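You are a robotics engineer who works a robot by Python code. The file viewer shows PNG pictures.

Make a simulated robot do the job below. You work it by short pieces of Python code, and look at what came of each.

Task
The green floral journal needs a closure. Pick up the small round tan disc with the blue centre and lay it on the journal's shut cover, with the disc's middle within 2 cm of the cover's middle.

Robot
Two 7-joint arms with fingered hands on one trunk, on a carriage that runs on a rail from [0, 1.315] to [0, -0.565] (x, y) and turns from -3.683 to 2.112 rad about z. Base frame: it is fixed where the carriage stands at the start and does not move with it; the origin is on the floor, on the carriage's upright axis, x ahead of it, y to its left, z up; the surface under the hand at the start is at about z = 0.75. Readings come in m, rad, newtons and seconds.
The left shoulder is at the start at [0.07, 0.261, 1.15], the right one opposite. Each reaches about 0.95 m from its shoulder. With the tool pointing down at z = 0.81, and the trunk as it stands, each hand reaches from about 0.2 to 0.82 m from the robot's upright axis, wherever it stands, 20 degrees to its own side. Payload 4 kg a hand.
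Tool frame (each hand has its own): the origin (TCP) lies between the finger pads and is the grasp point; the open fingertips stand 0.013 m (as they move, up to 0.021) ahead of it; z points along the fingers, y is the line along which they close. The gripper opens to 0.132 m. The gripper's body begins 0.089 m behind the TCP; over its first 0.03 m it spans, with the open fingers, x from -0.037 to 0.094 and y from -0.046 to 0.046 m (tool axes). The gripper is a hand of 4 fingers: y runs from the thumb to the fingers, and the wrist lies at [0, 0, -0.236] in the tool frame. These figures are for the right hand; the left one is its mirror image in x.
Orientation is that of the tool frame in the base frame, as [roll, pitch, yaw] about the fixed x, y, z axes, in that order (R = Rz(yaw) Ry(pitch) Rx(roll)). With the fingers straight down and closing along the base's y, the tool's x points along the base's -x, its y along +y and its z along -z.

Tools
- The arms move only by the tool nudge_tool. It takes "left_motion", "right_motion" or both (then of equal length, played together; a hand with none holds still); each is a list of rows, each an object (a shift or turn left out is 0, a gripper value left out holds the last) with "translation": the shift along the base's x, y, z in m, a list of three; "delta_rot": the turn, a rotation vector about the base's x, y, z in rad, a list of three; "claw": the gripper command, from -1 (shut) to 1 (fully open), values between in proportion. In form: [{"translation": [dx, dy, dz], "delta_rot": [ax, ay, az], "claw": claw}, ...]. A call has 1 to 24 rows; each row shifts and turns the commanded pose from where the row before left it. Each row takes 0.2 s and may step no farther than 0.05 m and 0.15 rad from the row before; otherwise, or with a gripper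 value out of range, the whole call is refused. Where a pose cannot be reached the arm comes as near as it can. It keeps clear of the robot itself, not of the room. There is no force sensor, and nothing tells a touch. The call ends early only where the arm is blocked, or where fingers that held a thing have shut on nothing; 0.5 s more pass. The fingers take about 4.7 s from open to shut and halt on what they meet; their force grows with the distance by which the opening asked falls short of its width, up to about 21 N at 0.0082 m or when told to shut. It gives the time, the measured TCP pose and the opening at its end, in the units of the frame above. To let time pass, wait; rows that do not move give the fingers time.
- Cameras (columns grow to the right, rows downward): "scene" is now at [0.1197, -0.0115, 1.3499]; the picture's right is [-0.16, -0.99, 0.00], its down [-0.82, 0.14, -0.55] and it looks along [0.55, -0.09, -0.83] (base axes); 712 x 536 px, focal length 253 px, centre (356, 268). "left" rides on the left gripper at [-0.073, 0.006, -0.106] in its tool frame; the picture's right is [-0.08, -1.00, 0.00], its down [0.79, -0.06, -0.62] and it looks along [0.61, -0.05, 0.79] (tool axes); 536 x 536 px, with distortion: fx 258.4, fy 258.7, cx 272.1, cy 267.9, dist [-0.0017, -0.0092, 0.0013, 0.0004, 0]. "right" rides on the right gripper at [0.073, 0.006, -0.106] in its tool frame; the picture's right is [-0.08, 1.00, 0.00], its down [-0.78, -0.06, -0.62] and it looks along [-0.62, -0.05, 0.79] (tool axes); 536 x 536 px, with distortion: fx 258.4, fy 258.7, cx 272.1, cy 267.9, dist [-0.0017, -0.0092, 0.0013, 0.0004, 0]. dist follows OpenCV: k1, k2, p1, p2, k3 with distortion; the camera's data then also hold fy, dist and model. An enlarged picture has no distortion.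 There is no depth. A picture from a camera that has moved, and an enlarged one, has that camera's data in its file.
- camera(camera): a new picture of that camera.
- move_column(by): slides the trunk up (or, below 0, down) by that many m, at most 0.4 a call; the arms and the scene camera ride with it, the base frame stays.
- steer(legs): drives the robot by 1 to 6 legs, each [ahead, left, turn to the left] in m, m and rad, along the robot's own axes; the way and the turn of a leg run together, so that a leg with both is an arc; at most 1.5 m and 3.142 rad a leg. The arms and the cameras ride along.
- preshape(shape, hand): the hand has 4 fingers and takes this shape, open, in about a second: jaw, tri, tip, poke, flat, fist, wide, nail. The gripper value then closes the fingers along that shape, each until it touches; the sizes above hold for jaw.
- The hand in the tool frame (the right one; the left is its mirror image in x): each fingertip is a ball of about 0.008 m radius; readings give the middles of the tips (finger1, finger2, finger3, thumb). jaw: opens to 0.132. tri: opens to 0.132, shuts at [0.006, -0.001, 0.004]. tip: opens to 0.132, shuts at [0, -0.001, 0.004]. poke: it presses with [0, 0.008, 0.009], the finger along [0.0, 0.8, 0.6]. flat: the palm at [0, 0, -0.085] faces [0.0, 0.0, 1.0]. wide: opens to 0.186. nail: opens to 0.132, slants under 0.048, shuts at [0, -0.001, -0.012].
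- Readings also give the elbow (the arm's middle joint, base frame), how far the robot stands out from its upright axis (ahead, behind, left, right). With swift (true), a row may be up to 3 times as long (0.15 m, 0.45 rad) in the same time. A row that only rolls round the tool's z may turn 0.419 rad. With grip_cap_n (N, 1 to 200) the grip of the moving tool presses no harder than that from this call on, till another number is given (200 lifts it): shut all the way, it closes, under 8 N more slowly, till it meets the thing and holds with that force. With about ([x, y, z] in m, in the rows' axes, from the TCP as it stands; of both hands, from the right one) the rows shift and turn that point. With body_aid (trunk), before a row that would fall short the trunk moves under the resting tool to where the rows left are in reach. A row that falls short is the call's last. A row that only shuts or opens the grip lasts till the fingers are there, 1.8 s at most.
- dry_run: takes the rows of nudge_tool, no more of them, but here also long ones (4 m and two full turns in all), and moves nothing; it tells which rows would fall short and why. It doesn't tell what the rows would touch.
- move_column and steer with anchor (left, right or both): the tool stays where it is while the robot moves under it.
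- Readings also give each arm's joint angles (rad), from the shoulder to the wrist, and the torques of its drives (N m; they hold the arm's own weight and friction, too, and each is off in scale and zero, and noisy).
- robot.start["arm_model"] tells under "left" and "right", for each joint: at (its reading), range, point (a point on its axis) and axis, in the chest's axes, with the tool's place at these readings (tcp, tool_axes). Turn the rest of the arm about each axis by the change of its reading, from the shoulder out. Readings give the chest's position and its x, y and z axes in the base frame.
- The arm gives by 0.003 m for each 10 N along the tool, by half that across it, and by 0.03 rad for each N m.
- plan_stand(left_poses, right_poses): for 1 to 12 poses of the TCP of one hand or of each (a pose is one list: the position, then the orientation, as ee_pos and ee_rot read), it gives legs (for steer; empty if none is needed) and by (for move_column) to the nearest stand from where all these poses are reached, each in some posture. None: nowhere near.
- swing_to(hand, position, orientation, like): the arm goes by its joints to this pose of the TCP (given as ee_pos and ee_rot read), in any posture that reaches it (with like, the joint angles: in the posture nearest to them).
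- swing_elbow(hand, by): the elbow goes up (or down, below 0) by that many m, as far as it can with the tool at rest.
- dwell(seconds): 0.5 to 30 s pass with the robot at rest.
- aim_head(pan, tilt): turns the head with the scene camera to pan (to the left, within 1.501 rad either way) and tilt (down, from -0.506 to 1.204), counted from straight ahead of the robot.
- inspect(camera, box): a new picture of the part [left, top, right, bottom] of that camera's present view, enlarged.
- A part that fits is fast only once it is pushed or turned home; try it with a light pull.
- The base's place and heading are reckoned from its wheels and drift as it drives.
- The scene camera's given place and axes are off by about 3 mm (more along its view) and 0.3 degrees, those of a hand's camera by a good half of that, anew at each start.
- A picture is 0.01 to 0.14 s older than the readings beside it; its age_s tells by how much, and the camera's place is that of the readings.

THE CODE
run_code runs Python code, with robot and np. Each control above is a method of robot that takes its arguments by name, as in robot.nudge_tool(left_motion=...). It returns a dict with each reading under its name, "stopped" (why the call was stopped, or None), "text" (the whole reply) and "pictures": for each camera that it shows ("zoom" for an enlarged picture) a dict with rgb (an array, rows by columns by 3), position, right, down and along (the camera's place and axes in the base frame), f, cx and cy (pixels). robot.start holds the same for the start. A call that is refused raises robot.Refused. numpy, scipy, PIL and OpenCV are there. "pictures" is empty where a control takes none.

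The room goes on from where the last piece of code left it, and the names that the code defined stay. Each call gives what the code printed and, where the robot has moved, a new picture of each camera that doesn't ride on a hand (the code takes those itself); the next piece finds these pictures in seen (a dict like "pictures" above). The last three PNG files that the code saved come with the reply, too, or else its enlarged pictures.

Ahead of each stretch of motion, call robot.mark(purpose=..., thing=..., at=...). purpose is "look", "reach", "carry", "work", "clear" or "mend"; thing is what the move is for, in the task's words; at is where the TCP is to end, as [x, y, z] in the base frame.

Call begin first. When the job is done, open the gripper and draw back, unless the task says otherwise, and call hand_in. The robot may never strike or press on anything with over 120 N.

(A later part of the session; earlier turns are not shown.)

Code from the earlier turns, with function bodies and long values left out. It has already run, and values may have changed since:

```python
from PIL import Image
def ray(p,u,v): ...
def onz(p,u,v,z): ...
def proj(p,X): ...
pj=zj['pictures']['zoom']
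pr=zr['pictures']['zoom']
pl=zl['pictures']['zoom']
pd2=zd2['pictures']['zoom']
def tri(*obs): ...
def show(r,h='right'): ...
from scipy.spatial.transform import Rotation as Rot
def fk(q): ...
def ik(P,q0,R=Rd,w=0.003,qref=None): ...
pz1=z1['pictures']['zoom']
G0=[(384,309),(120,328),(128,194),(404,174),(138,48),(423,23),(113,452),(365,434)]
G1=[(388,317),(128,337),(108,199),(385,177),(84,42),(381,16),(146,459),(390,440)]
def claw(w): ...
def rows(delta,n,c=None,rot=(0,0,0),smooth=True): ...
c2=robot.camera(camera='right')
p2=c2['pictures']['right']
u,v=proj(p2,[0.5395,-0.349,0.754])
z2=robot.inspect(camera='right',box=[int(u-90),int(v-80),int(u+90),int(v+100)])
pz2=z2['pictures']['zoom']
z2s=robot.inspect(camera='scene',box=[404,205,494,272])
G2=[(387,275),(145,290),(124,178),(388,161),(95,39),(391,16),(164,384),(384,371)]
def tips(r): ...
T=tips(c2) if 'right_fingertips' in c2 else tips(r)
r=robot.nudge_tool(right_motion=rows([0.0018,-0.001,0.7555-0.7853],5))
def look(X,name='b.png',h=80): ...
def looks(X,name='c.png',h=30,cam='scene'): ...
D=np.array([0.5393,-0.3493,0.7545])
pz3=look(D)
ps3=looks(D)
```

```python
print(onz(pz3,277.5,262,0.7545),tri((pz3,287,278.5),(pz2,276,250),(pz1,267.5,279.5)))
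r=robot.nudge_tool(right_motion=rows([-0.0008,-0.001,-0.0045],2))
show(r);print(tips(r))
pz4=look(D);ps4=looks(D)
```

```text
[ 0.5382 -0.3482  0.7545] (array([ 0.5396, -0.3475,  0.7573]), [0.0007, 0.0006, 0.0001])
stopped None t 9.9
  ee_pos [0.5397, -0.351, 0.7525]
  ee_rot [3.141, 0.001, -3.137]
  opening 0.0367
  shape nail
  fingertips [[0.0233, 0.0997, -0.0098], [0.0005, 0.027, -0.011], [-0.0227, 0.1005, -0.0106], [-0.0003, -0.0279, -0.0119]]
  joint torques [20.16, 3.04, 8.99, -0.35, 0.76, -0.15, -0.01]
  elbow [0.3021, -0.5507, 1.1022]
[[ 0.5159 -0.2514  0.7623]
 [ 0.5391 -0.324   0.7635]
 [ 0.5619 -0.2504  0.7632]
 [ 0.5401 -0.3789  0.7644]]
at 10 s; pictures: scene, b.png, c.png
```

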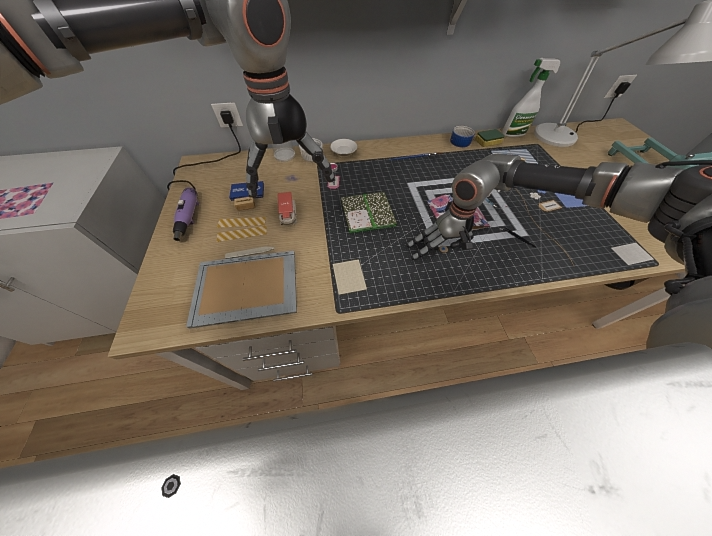

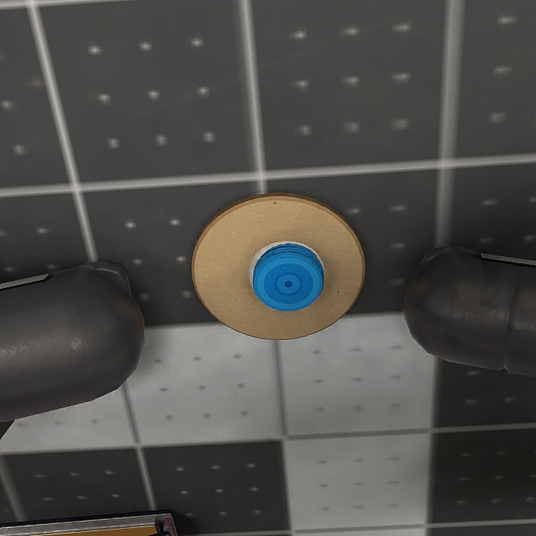

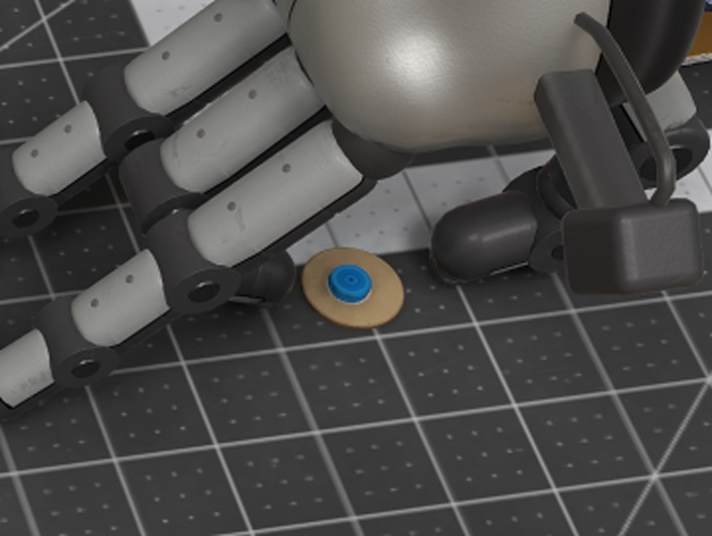

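```python
r=robot.nudge_tool(right_motion=[{'translation':[0,0.0005,-0.002]}])
show(r);print(tips(r))
pz5=look(D);ps5=looks(D)
```

```text
stopped None t 10.5
  ee_pos [0.5397, -0.3475, 0.7499]
  ee_rot [3.141, 0.001, -3.137]
  opening 0.0365
  shape nail
  fingertips [[0.0233, 0.0997, -0.0098], [0.0005, 0.027, -0.011], [-0.0227, 0.1005, -0.0106], [-0.0003, -0.0279, -0.0119]]
  joint torques [18.55, 1.96, 8.26, -0.79, 0.72, -0.22, -0.02]
  elbow [0.3021, -0.5507, 1.1022]
[[ 0.5159 -0.2479  0.7597]
 [ 0.5391 -0.3205  0.7609]
 [ 0.5619 -0.2469  0.7606]
 [ 0.5401 -0.3754  0.7618]]
at 11 s; pictures: scene, b.png, c.png
```

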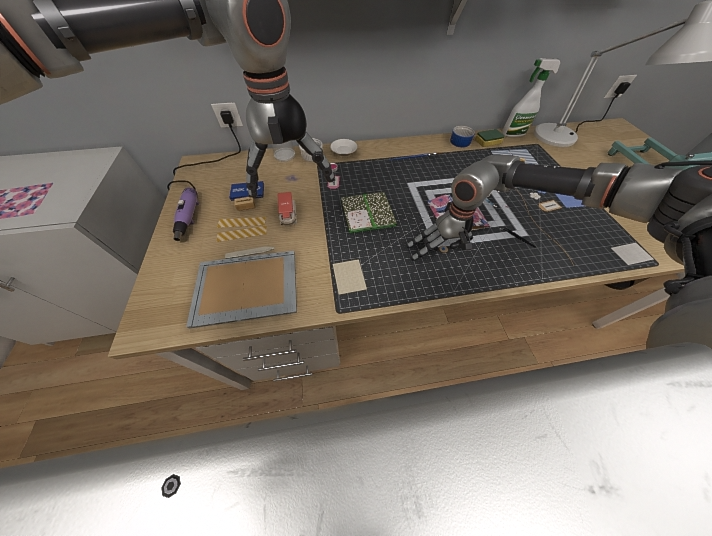

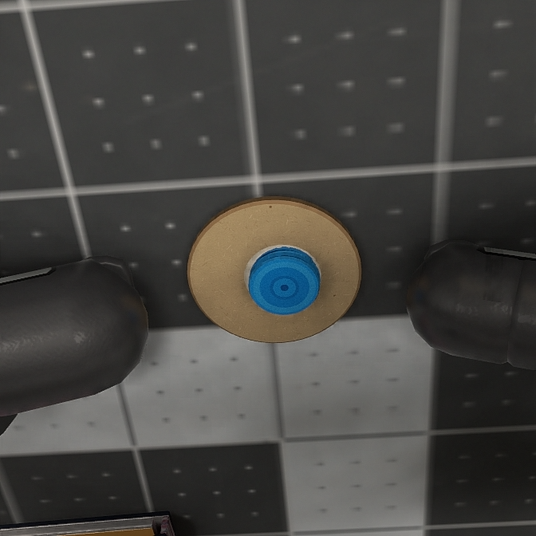

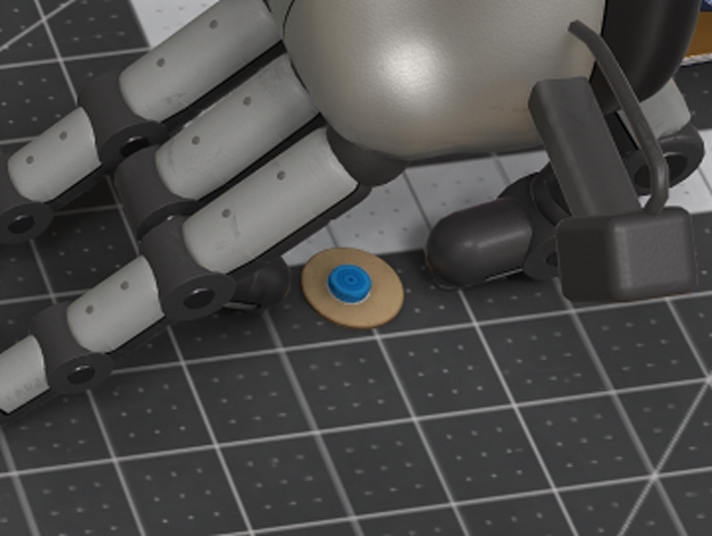

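```python
r=robot.nudge_tool(right_motion=[{'claw':-1}],grip_cap_n=5)
show(r);print(tips(r))
pz6=look(D);ps6=looks(D)
```

```text
stopped None t 12.2
  ee_pos [0.54, -0.3464, 0.7518]
  ee_rot [3.133, -0.001, -3.137]
  opening 0.017
  shape nail
  fingertips [[0.0228, 0.0976, -0.0075], [-0.0005, 0.0145, -0.0116], [-0.0225, 0.097, -0.0063], [0.0004, -0.0222, -0.0125]]
  joint torques [18.06, 4.47, 7.08, -1.49, -0.14, 0.31, -0.03]
  elbow [0.3021, -0.5488, 1.1027]
[[ 0.5168 -0.249   0.7602]
 [ 0.5404 -0.332   0.7635]
 [ 0.5621 -0.2494  0.7589]
 [ 0.5397 -0.3687  0.7641]]
at 12 s; pictures: scene, b.png, c.png
```

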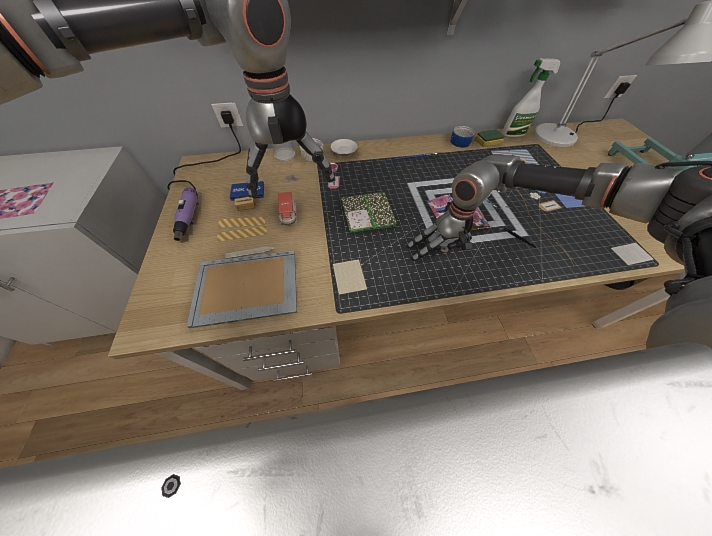

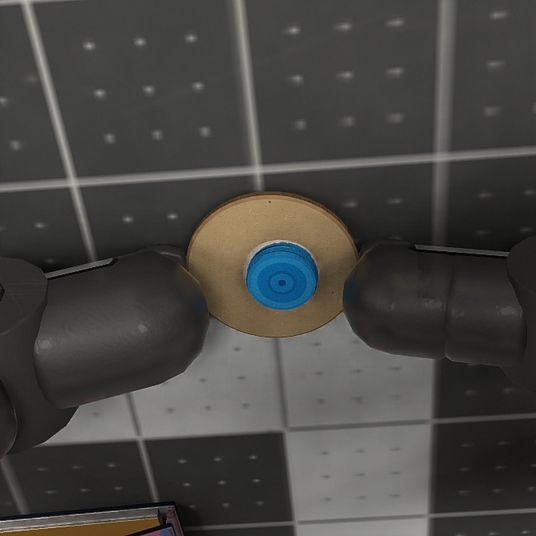

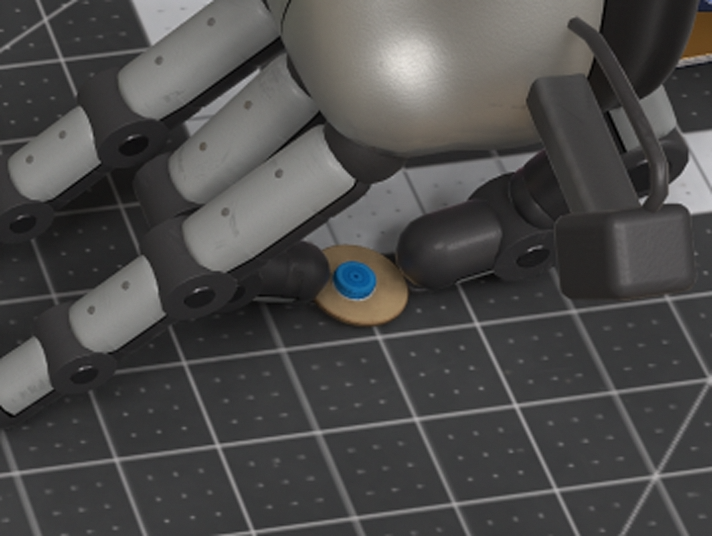

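```python
robot.mark(purpose='carry',thing='small round tan disc with the blue centre',at=[0.54,-0.348,0.79])
r=robot.nudge_tool(right_motion=[{'translation':[0,0,0.008]}]*5)
show(r);T=tips(r);print(T)
Dh=(T[1]+T[3])/2-[0,0,0.008]
pz7=look(Dh);ps7=looks(Dh)
```

```text
stopped None t 13.7
  ee_pos [0.5402, -0.3492, 0.7868]
  ee_rot [3.141, -0.002, -3.137]
  opening 0.017
  shape nail
  fingertips [[0.0237, 0.0922, -0.0035], [-0.0005, 0.0145, -0.0116], [-0.0232, 0.0913, -0.0022], [0.0004, -0.0222, -0.0125]]
  joint torques [19.81, 1.58, 9.16, -0.59, 0.82, -0.07, -0.03]
  elbow [0.2973, -0.5569, 1.118]
[[ 0.5161 -0.2571  0.7904]
 [ 0.5407 -0.3347  0.7984]
 [ 0.563  -0.2578  0.789 ]
 [ 0.5399 -0.3714  0.7993]]
at 14 s; pictures: scene, b.png, c.png
```

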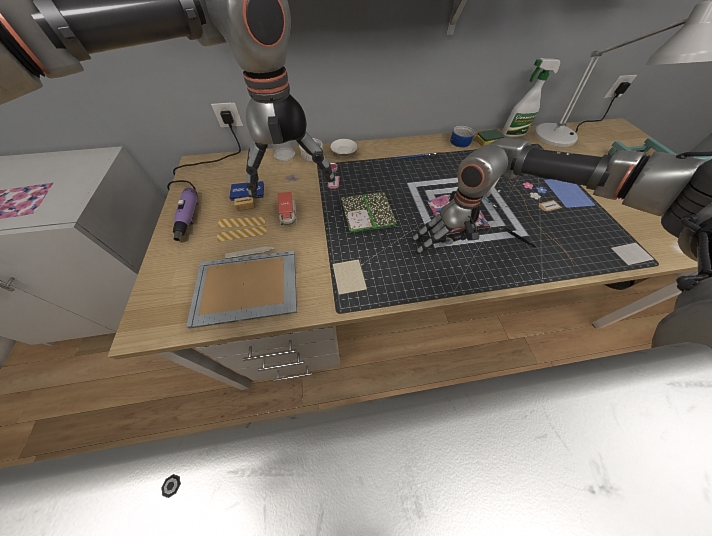

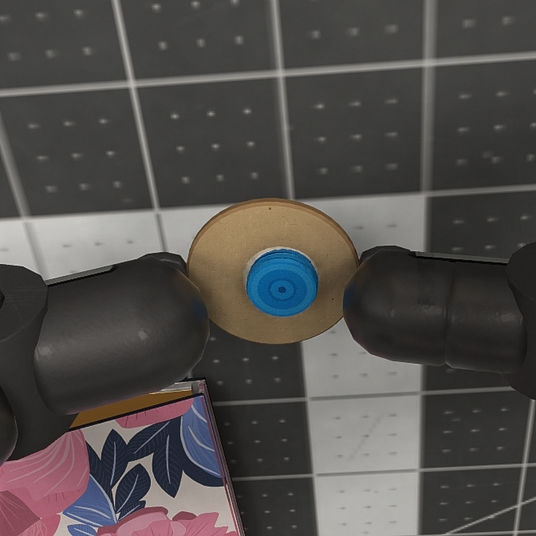

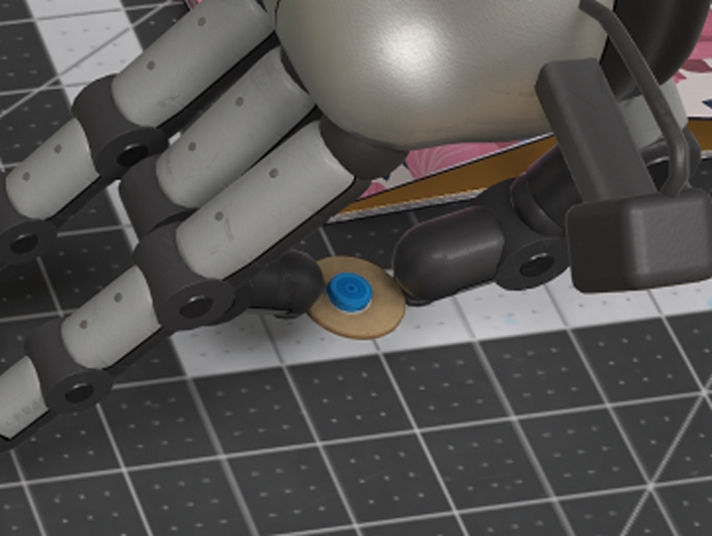

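```python
C=np.array([onz(pj,*q,0.765) for q in [(127,150),(468,104),(567,351),(192,404)]]);print(C,C.mean(0))
print('scene bias at disc',onz(pd2,353,267.5,0.7535))
print('tag',onz(pj,60,75,0.753))
pzj=look([0.70,-0.2,0.765],'b.png',h=70)
Image.fromarray(robot.camera(camera='right')['pictures']['right']['rgb']).save('a.png')
print(robot.dry_run(right_motion=[{'translation':[0.184,0.203,0.02]},{'translation':[0,0,-0.045]}])['text'])
```

```text
[[ 0.7961 -0.0713  0.765 ]
 [ 0.8013 -0.223   0.765 ]
 [ 0.6506 -0.2289  0.765 ]
 [ 0.647  -0.0773  0.765 ]] [ 0.7238 -0.1501  0.765 ]
scene bias at disc [ 0.5356 -0.3454  0.7535]
tag [ 0.8647 -0.0491  0.753 ]
every row is in reach
right fingertips at the last pose, as now bent (base frame): [[0.701, -0.054, 0.768], [0.724, -0.131, 0.775], [0.747, -0.055, 0.766], [0.724, -0.168, 0.776]]
at 14 s; pictures: scene, b.png, a.png
```

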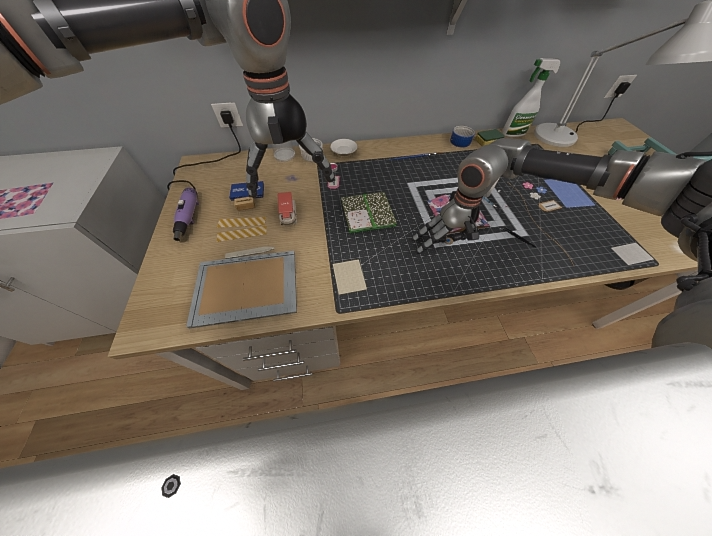

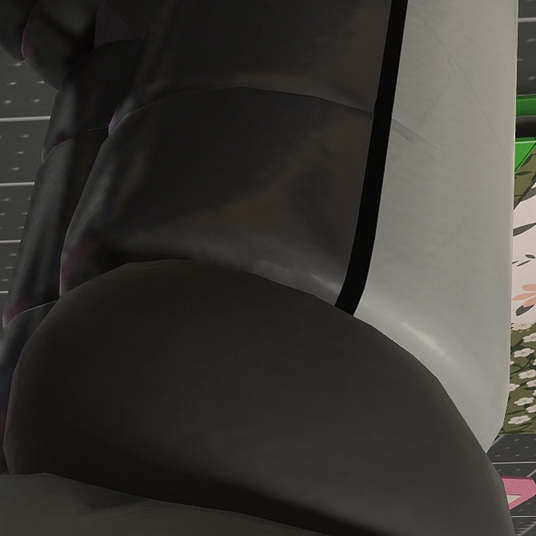

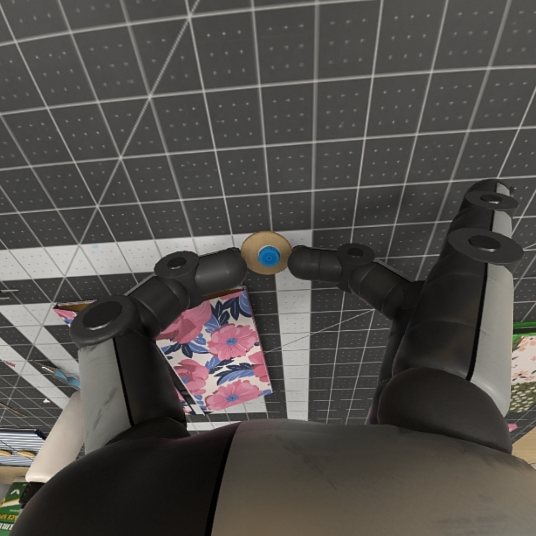

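```python
tgt=np.array([0.726,-0.148,0.79])
robot.mark(purpose='carry',thing='small round tan disc with the blue centre',at=tgt.tolist())
n=14;rw=rows(tgt-r['right_ee_pos'],n)
hz=np.diff(0.022*np.sin(np.linspace(0,np.pi,n+1)))
for a_,h in zip(rw,hz):a_['translation'][2]+=float(h)
r=robot.nudge_tool(right_motion=rw)
show(r);T=tips(r);print(T)
Dh=(T[1]+T[3])/2-[0,0,0.008]
p8=robot.camera(camera='right')['pictures']['right']
pw8=robot.inspect(camera='right',box=[68,20,468,420])['pictures']['zoom'];Image.fromarray(pw8['rgb']).save('a.png')
pz8=look(Dh);ps8=looks(Dh,h=45)
```

```text
stopped None t 17.0
  ee_pos [0.7264, -0.1477, 0.7931]
  ee_rot [3.141, -0.003, -3.137]
  opening 0.017
  shape nail
  fingertips [[0.0237, 0.0922, -0.0035], [-0.0005, 0.0145, -0.0116], [-0.0232, 0.0913, -0.0022], [0.0004, -0.0222, -0.0125]]
  joint torques [29.29, 1.09, 5.39, -1.01, 0.73, -0.18, 0.02]
  elbow [0.4382, -0.301, 1.0935]
[[ 0.7023 -0.0556  0.7967]
 [ 0.7269 -0.1332  0.8047]
 [ 0.7492 -0.0563  0.7953]
 [ 0.7261 -0.1699  0.8056]]
at 17 s; pictures: scene, a.png, b.png, c.png
```

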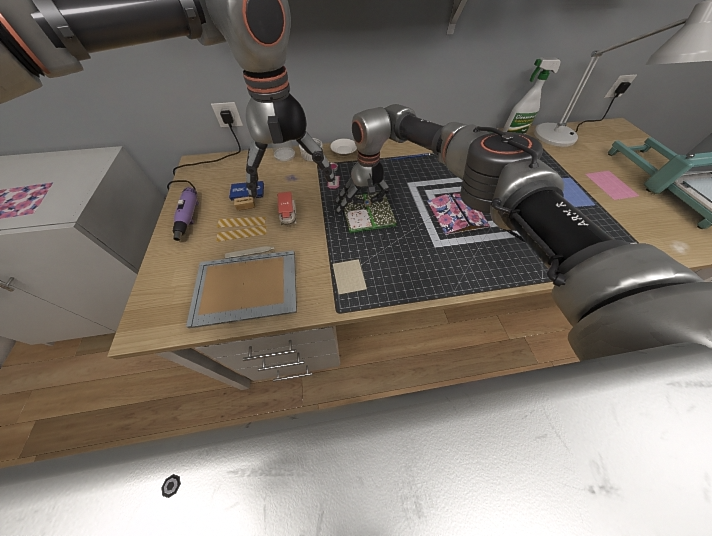

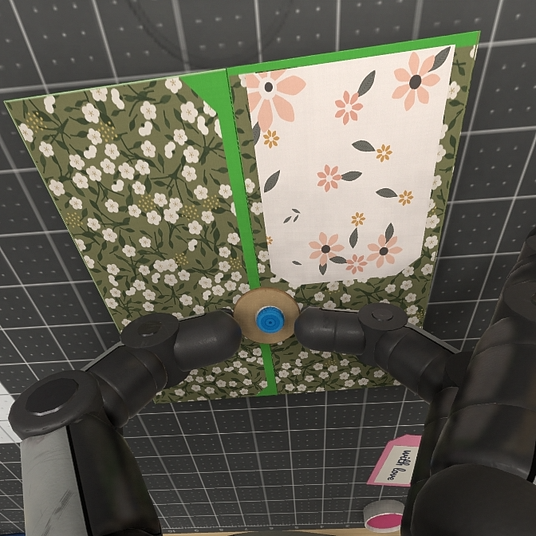

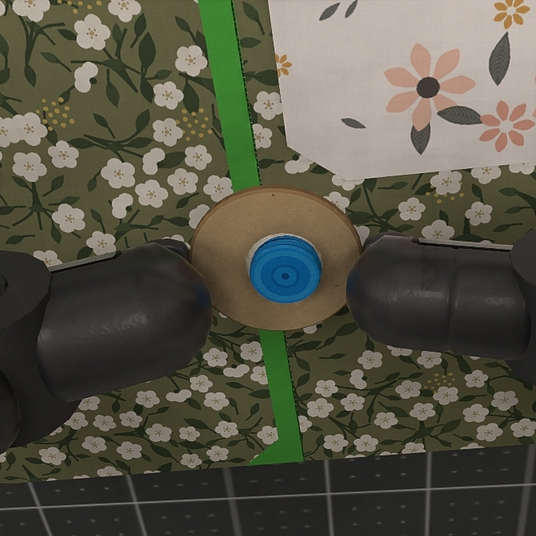

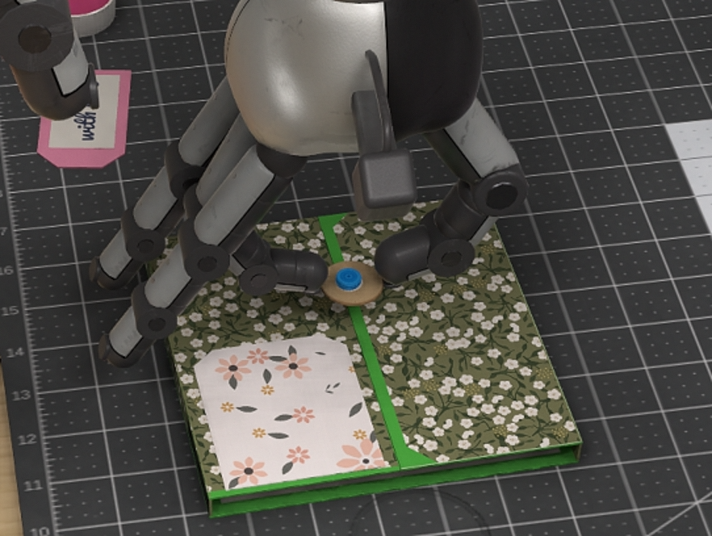

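```python
for nm,a_,b_,c_ in [('NL',(480,31),(33,234),(192,404)),('NR',(4,101),(431,252),(567,351)),('seam',(227,68),(237,243),(385,377)),('f1',(415,81),(90,199),(232,380)),('f2',(268,87),(211,220),(350,370)),('f3',(330,177),(195,106),(288,324))]:
    print(nm,tri((pw8,*a_),(pl,*b_)),tri((pw8,*a_),(pj,*c_)))
print('f4',tri((pw8,326,248),(pj,277,275)),'far seam',tri((pw8,277,394),(pj,304,126)))
for z in (0.763,0.766,0.769):
    NL,NR,S0,S1,FR=[onz(pw8,*q,z) for q in [(480,31),(4,101),(227,68),(277,394),(155,403)]]
    print(z,np.linalg.norm(NL-NR),np.linalg.norm(S0-S1),(S0+S1)/2,(NL+FR)/2)
print('disc',onz(pz8,276,258,Dh[2]+0.001),Dh)
```

```text
NL (array([ 0.6468, -0.0797,  0.7621]), [0.0016, 0.0016]) (array([ 0.6489, -0.0785,  0.762 ]), [0.0011, 0.0011])
NR (array([ 0.6545, -0.2568,  0.7285]), [0.0005, 0.0005]) (array([ 0.6541, -0.2316,  0.7627]), [0.0019, 0.0019])
seam (array([ 0.6502, -0.1582,  0.7603]), [0.0013, 0.0013]) (array([ 0.6517, -0.1566,  0.7617]), [0.0012, 0.0012])
f1 (array([ 0.658 , -0.0971,  0.7622]), [0.0013, 0.0013]) (array([ 0.6597, -0.0959,  0.7613]), [0.0009, 0.0009])
f2 (array([ 0.656 , -0.1452,  0.7603]), [0.0014, 0.0014]) (array([ 0.6577, -0.1438,  0.7613]), [0.0014, 0.0014])
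f3 (array([ 0.6848, -0.1238,  0.7629]), [0.0015, 0.0015]) (array([ 0.6872, -0.1231,  0.7606]), [0.0006, 0.0006])
f4 (array([ 0.7169, -0.1238,  0.7589]), [0.0006, 0.0006]) far seam (array([ 0.8209, -0.1534,  0.7475]), [0.0011, 0.0011])
0.763 0.15370322752098373 0.15388904462595437 [ 0.7284 -0.1549  0.763 ] [ 0.7282 -0.1537  0.763 ]
0.766 0.15033254270692709 0.15051428487538523 [ 0.7268 -0.1546  0.766 ] [ 0.7266 -0.1535  0.766 ]
0.769 0.1469618578928704 0.14713952512481596 [ 0.7251 -0.1544  0.769 ] [ 0.725  -0.1532  0.769 ]
disc [ 0.7237 -0.1506  0.7981] [ 0.7265 -0.1516  0.7971]
at 17 s; pictures: none, as the robot has not moved
```

```python
robot.mark(purpose='carry',thing='small round tan disc with the blue centre',at=[0.7284,-0.1505,0.763])
r=robot.nudge_tool(right_motion=rows([0.002,-0.003,-0.029],6))
show(r);T=tips(r);print(T)
Dh=(T[1]+T[3])/2-[0,0,0.008]
pw9=robot.inspect(camera='right',box=[18,0,518,500])['pictures']['zoom'];Image.fromarray(pw9['rgb']).save('a.png')
pz9=look(Dh);ps9=looks(Dh,h=22)
```

```text
stopped None t 18.7
  ee_pos [0.7275, -0.1507, 0.7633]
  ee_rot [3.141, -0.002, -3.137]
  opening 0.017
  shape nail
  fingertips [[0.0237, 0.0922, -0.0035], [-0.0005, 0.0145, -0.0116], [-0.0232, 0.0913, -0.0022], [0.0004, -0.0222, -0.0125]]
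  joint torques [29.14, 0.9, 5.03, -1.11, 0.76, -0.22, 0.0]
  elbow [0.4348, -0.2882, 1.0728]
[[ 0.7034 -0.0586  0.7669]
 [ 0.728  -0.1362  0.7749]
 [ 0.7503 -0.0593  0.7655]
 [ 0.7272 -0.1729  0.7758]]
at 19 s; pictures: scene, a.png, b.png, c.png
```

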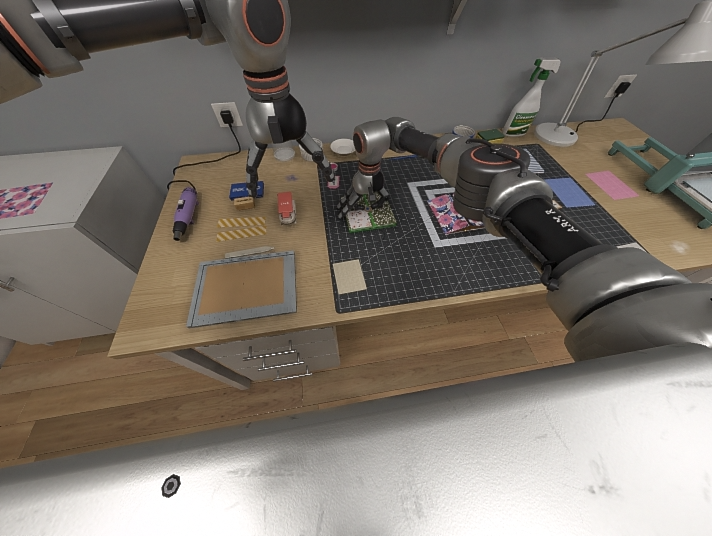

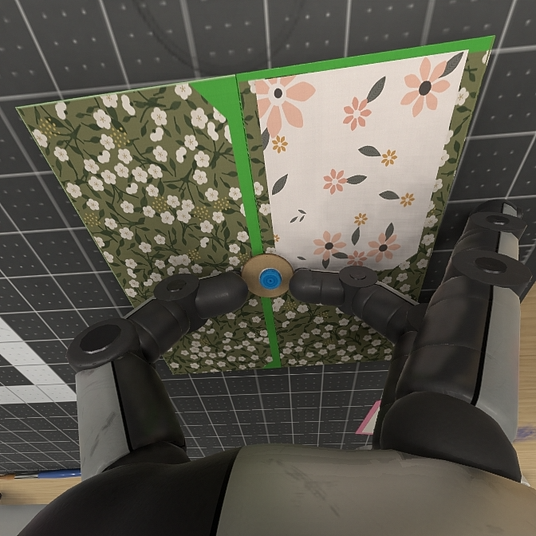

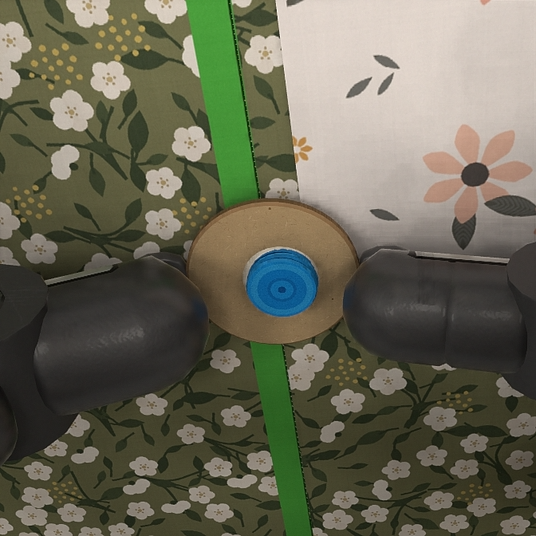

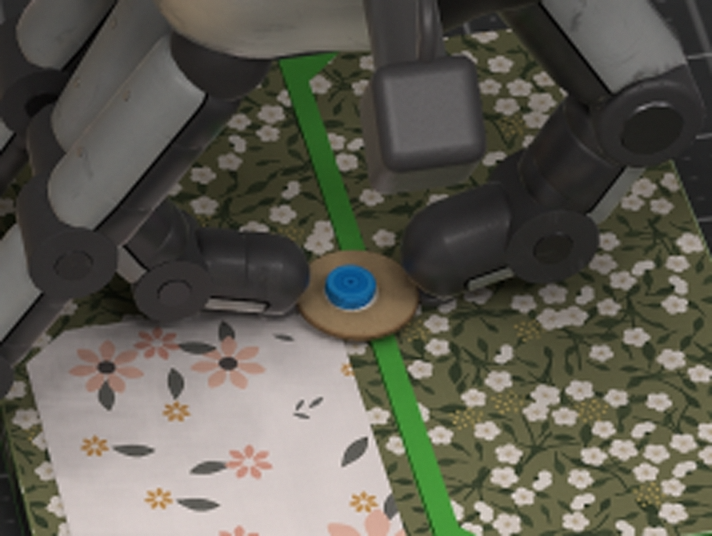

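```python
print('blue',tri((pz9,281.5,289.5),(ps9,351,281)))
print('flower',tri((pz9,474,174),(ps9,228,363)),'leaf',tri((pz9,385,215),(ps9,284,337)))
print('on mat: blue',tri((pz3,287,278.5),(ps3,352,279.5)),'grid',tri((pz3,441,160),(ps3,280,356)),tri((pz3,82,184),(ps3,480,326)))
```

```text
blue (array([ 0.7413, -0.154 ,  0.7538]), [0.0004, 0.0004])
flower (array([ 0.7201, -0.1235,  0.7559]), [0.0002, 0.0002]) leaf (array([ 0.7276, -0.1367,  0.7538]), [0.0001, 0.0001])
on mat: blue (array([ 0.5409, -0.3471,  0.7521]), [0.0016, 0.0016]) grid (array([ 0.5253, -0.3237,  0.7462]), [0.0021, 0.0021]) (array([ 0.5281, -0.3787,  0.742 ]), [0.0016, 0.0016])
at 19 s; pictures: none, as the robot has not moved
```

```python
from scipy.optimize import brentq
def zfit(p,a,b,L):return brentq(lambda z:np.linalg.norm(onz(p,*a,z)-onz(p,*b,z))-L,0.7,0.82)
zm=zfit(pz5,(70,191),(441,167),0.0508);print('mat in contact view',zm,'camera height at contact',pz5['position'][2]-zm)
zm=zfit(pz6,(73,182),(441,157),0.0508);print('after shut',zm,pz6['position'][2]-zm)
for L in (0.152,0.153):
    zc=zfit(pw9,(495,36),(15,107),L);zc8=zfit(pw8,(480,31),(4,101),L);print(L,zc,zc8,pw9['position'][2]-zc)
print(tri((pw9,425,88),(pw8,415,81)),tri((pw9,495,36),(pw8,480,31)),tri((pw9,15,107),(pw8,4,101)),tri((pz9,474,174),(pz8,427,87)))
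S0,S1=onz(pw9,236,74,0.763),onz(pw9,280,367,0.763);print((S0+S1)/2,onz(pz9,273,272,0.768))
```

```text
mat in contact view 0.7532649423856947 camera height at contact 0.10473505761430524
after shut 0.7533476605340336 0.1058523394659664
0.152 0.7660963514669489 0.7645159182317025 0.10650364853305117
0.153 0.7653956695687051 0.7636258913779637 0.10720433043129496
(array([ 0.6592, -0.1004,  0.7723]), [0.0004, 0.0004]) (array([ 0.649 , -0.0837,  0.7713]), [0.0003, 0.0003]) (array([ 0.6546, -0.2276,  0.7719]), [0.0001, 0.0001]) (array([ 0.7106, -0.1266,  0.7732]), [0.0002, 0.0002])
[ 0.7296 -0.1555  0.763 ] [ 0.7276 -0.1543  0.768 ]
at 19 s; pictures: none, as the robot has not moved
```

```python
robot.mark(purpose='clear',thing='small round tan disc with the blue centre',at=[0.7275,-0.1507,0.763])
r=robot.nudge_tool(right_motion=[{'claw':claw(0.038)}])
show(r);print(tips(r))
pz10=look(Dh);ps10=looks(Dh,h=22)
```

```text
stopped None t 20.2
  ee_pos [0.7276, -0.1508, 0.7633]
  ee_rot [3.141, -0.002, -3.137]
  opening 0.0368
  shape nail
  fingertips [[0.0227, 0.1037, -0.012], [-0.0002, 0.0269, -0.0114], [-0.0232, 0.0972, -0.0079], [0.0002, -0.0292, -0.0127]]
  joint torques [29.15, 0.4, 5.14, -0.96, 0.8, -0.11, -0.01]
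  elbow [0.4348, -0.2882, 1.0728]
[[ 0.7044 -0.0472  0.7754]
 [ 0.7277 -0.1239  0.7747]
 [ 0.7504 -0.0535  0.7712]
 [ 0.7276 -0.18    0.776 ]]
at 20 s; pictures: scene, b.png, c.png
```

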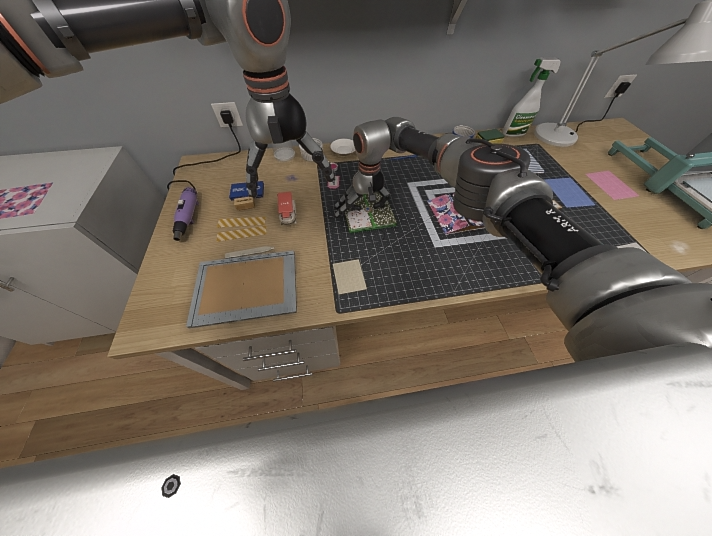

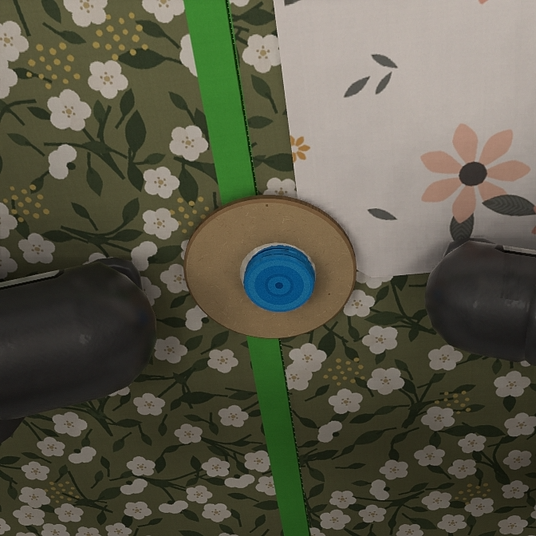

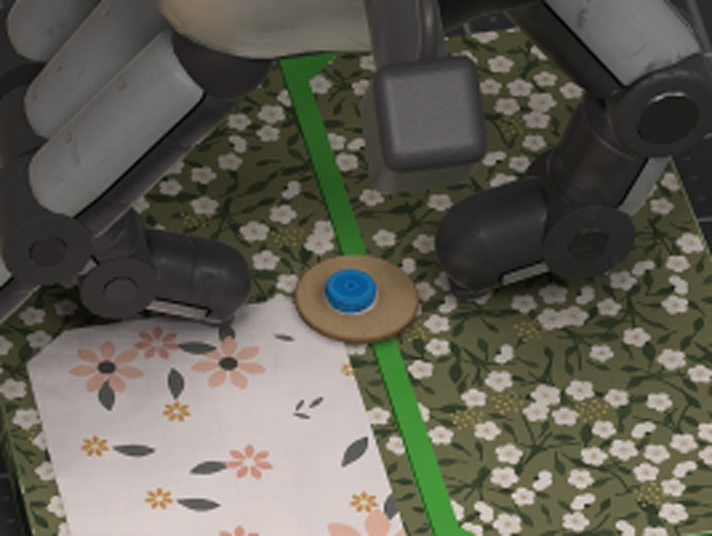

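```python
robot.mark(purpose='clear',thing='small round tan disc with the blue centre',at=[0.688,-0.221,0.918])
rw=[{'translation':[0,0,dz]} for dz in (0.006,0.013,0.018)]
zs=np.array([20,20,19,17,14,11,8,5,3,1])/1000
for a_,dz in zip(rows([-0.04,-0.07,0],10,1.0),zs):
    a_['translation'][2]=float(dz);rw.append(a_)
r=robot.nudge_tool(right_motion=rw)
show(r)
pf=robot.inspect(camera='scene',box=[325,180,415,245])['pictures']['zoom'];Image.fromarray(pf['rgb']).save('a.png')
pf2=robot.inspect(camera='scene',box=[320,140,560,320])['pictures']['zoom'];Image.fromarray(pf2['rgb']).save('b.png')
im=pf['rgb'].astype(int);m=(im[...,2]>130)&(im[...,2]-im[...,0]>80);vv,uu=np.nonzero(m)
B=onz(pf,uu.mean(),vv.mean(),0.768);print(uu.mean(),vv.mean(),B,'off',np.linalg.norm((B-C.mean(0))[:2]))
```

```text
stopped None t 23.2
  ee_pos [0.6879, -0.2214, 0.9199]
  ee_rot [3.141, -0.002, -3.137]
  opening 0.132
  shape nail
  fingertips [[0.0227, 0.1037, -0.012], [0.0009, 0.0741, 0.0057], [-0.0238, 0.1006, -0.0107], [-0.0001, -0.0762, 0.0043]]
  joint torques [27.91, 0.99, 8.31, -1.26, 0.85, -0.05, 0.04]
  elbow [0.4123, -0.4083, 1.1614]
337.22712933753945 237.801261829653 [ 0.7251 -0.1498  0.768 ] off 0.0013344875341853358
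at 23 s; pictures: scene, a.png, b.png
```

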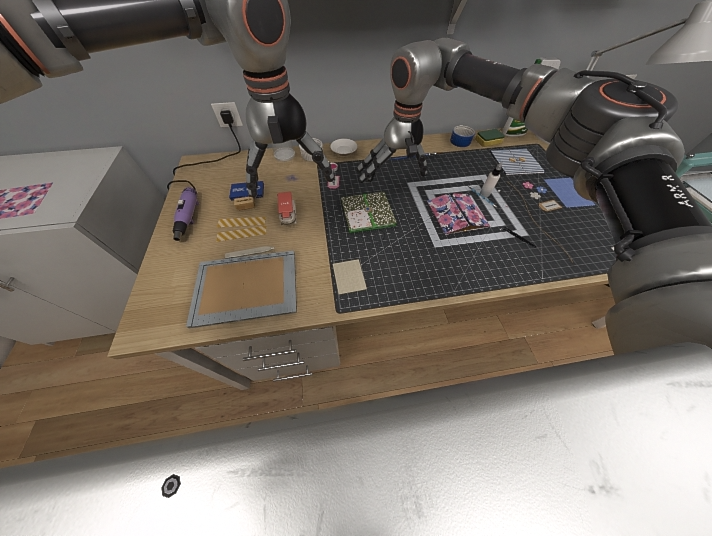

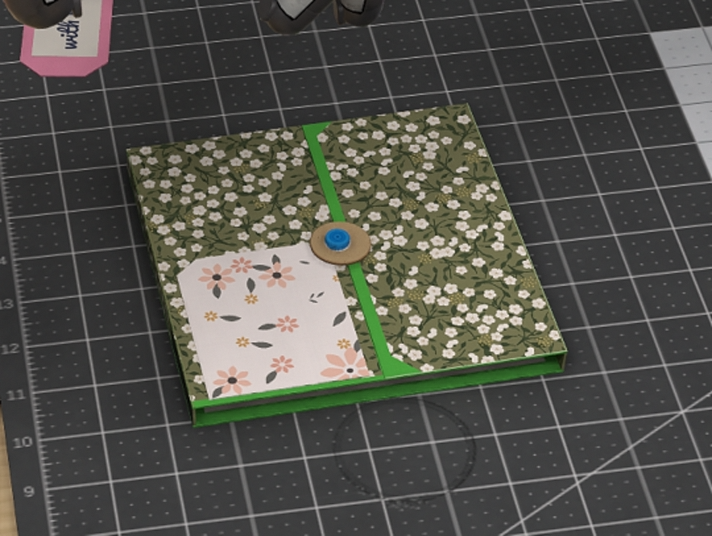

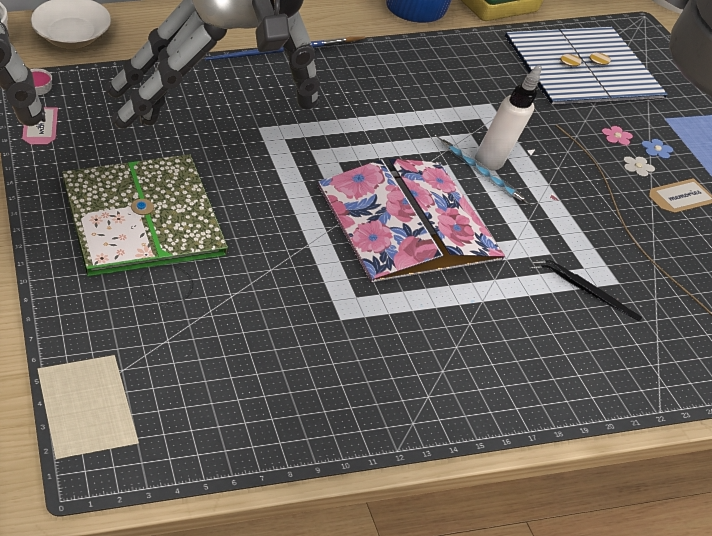

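Request:
hand_in()

```text
Handed in.
```

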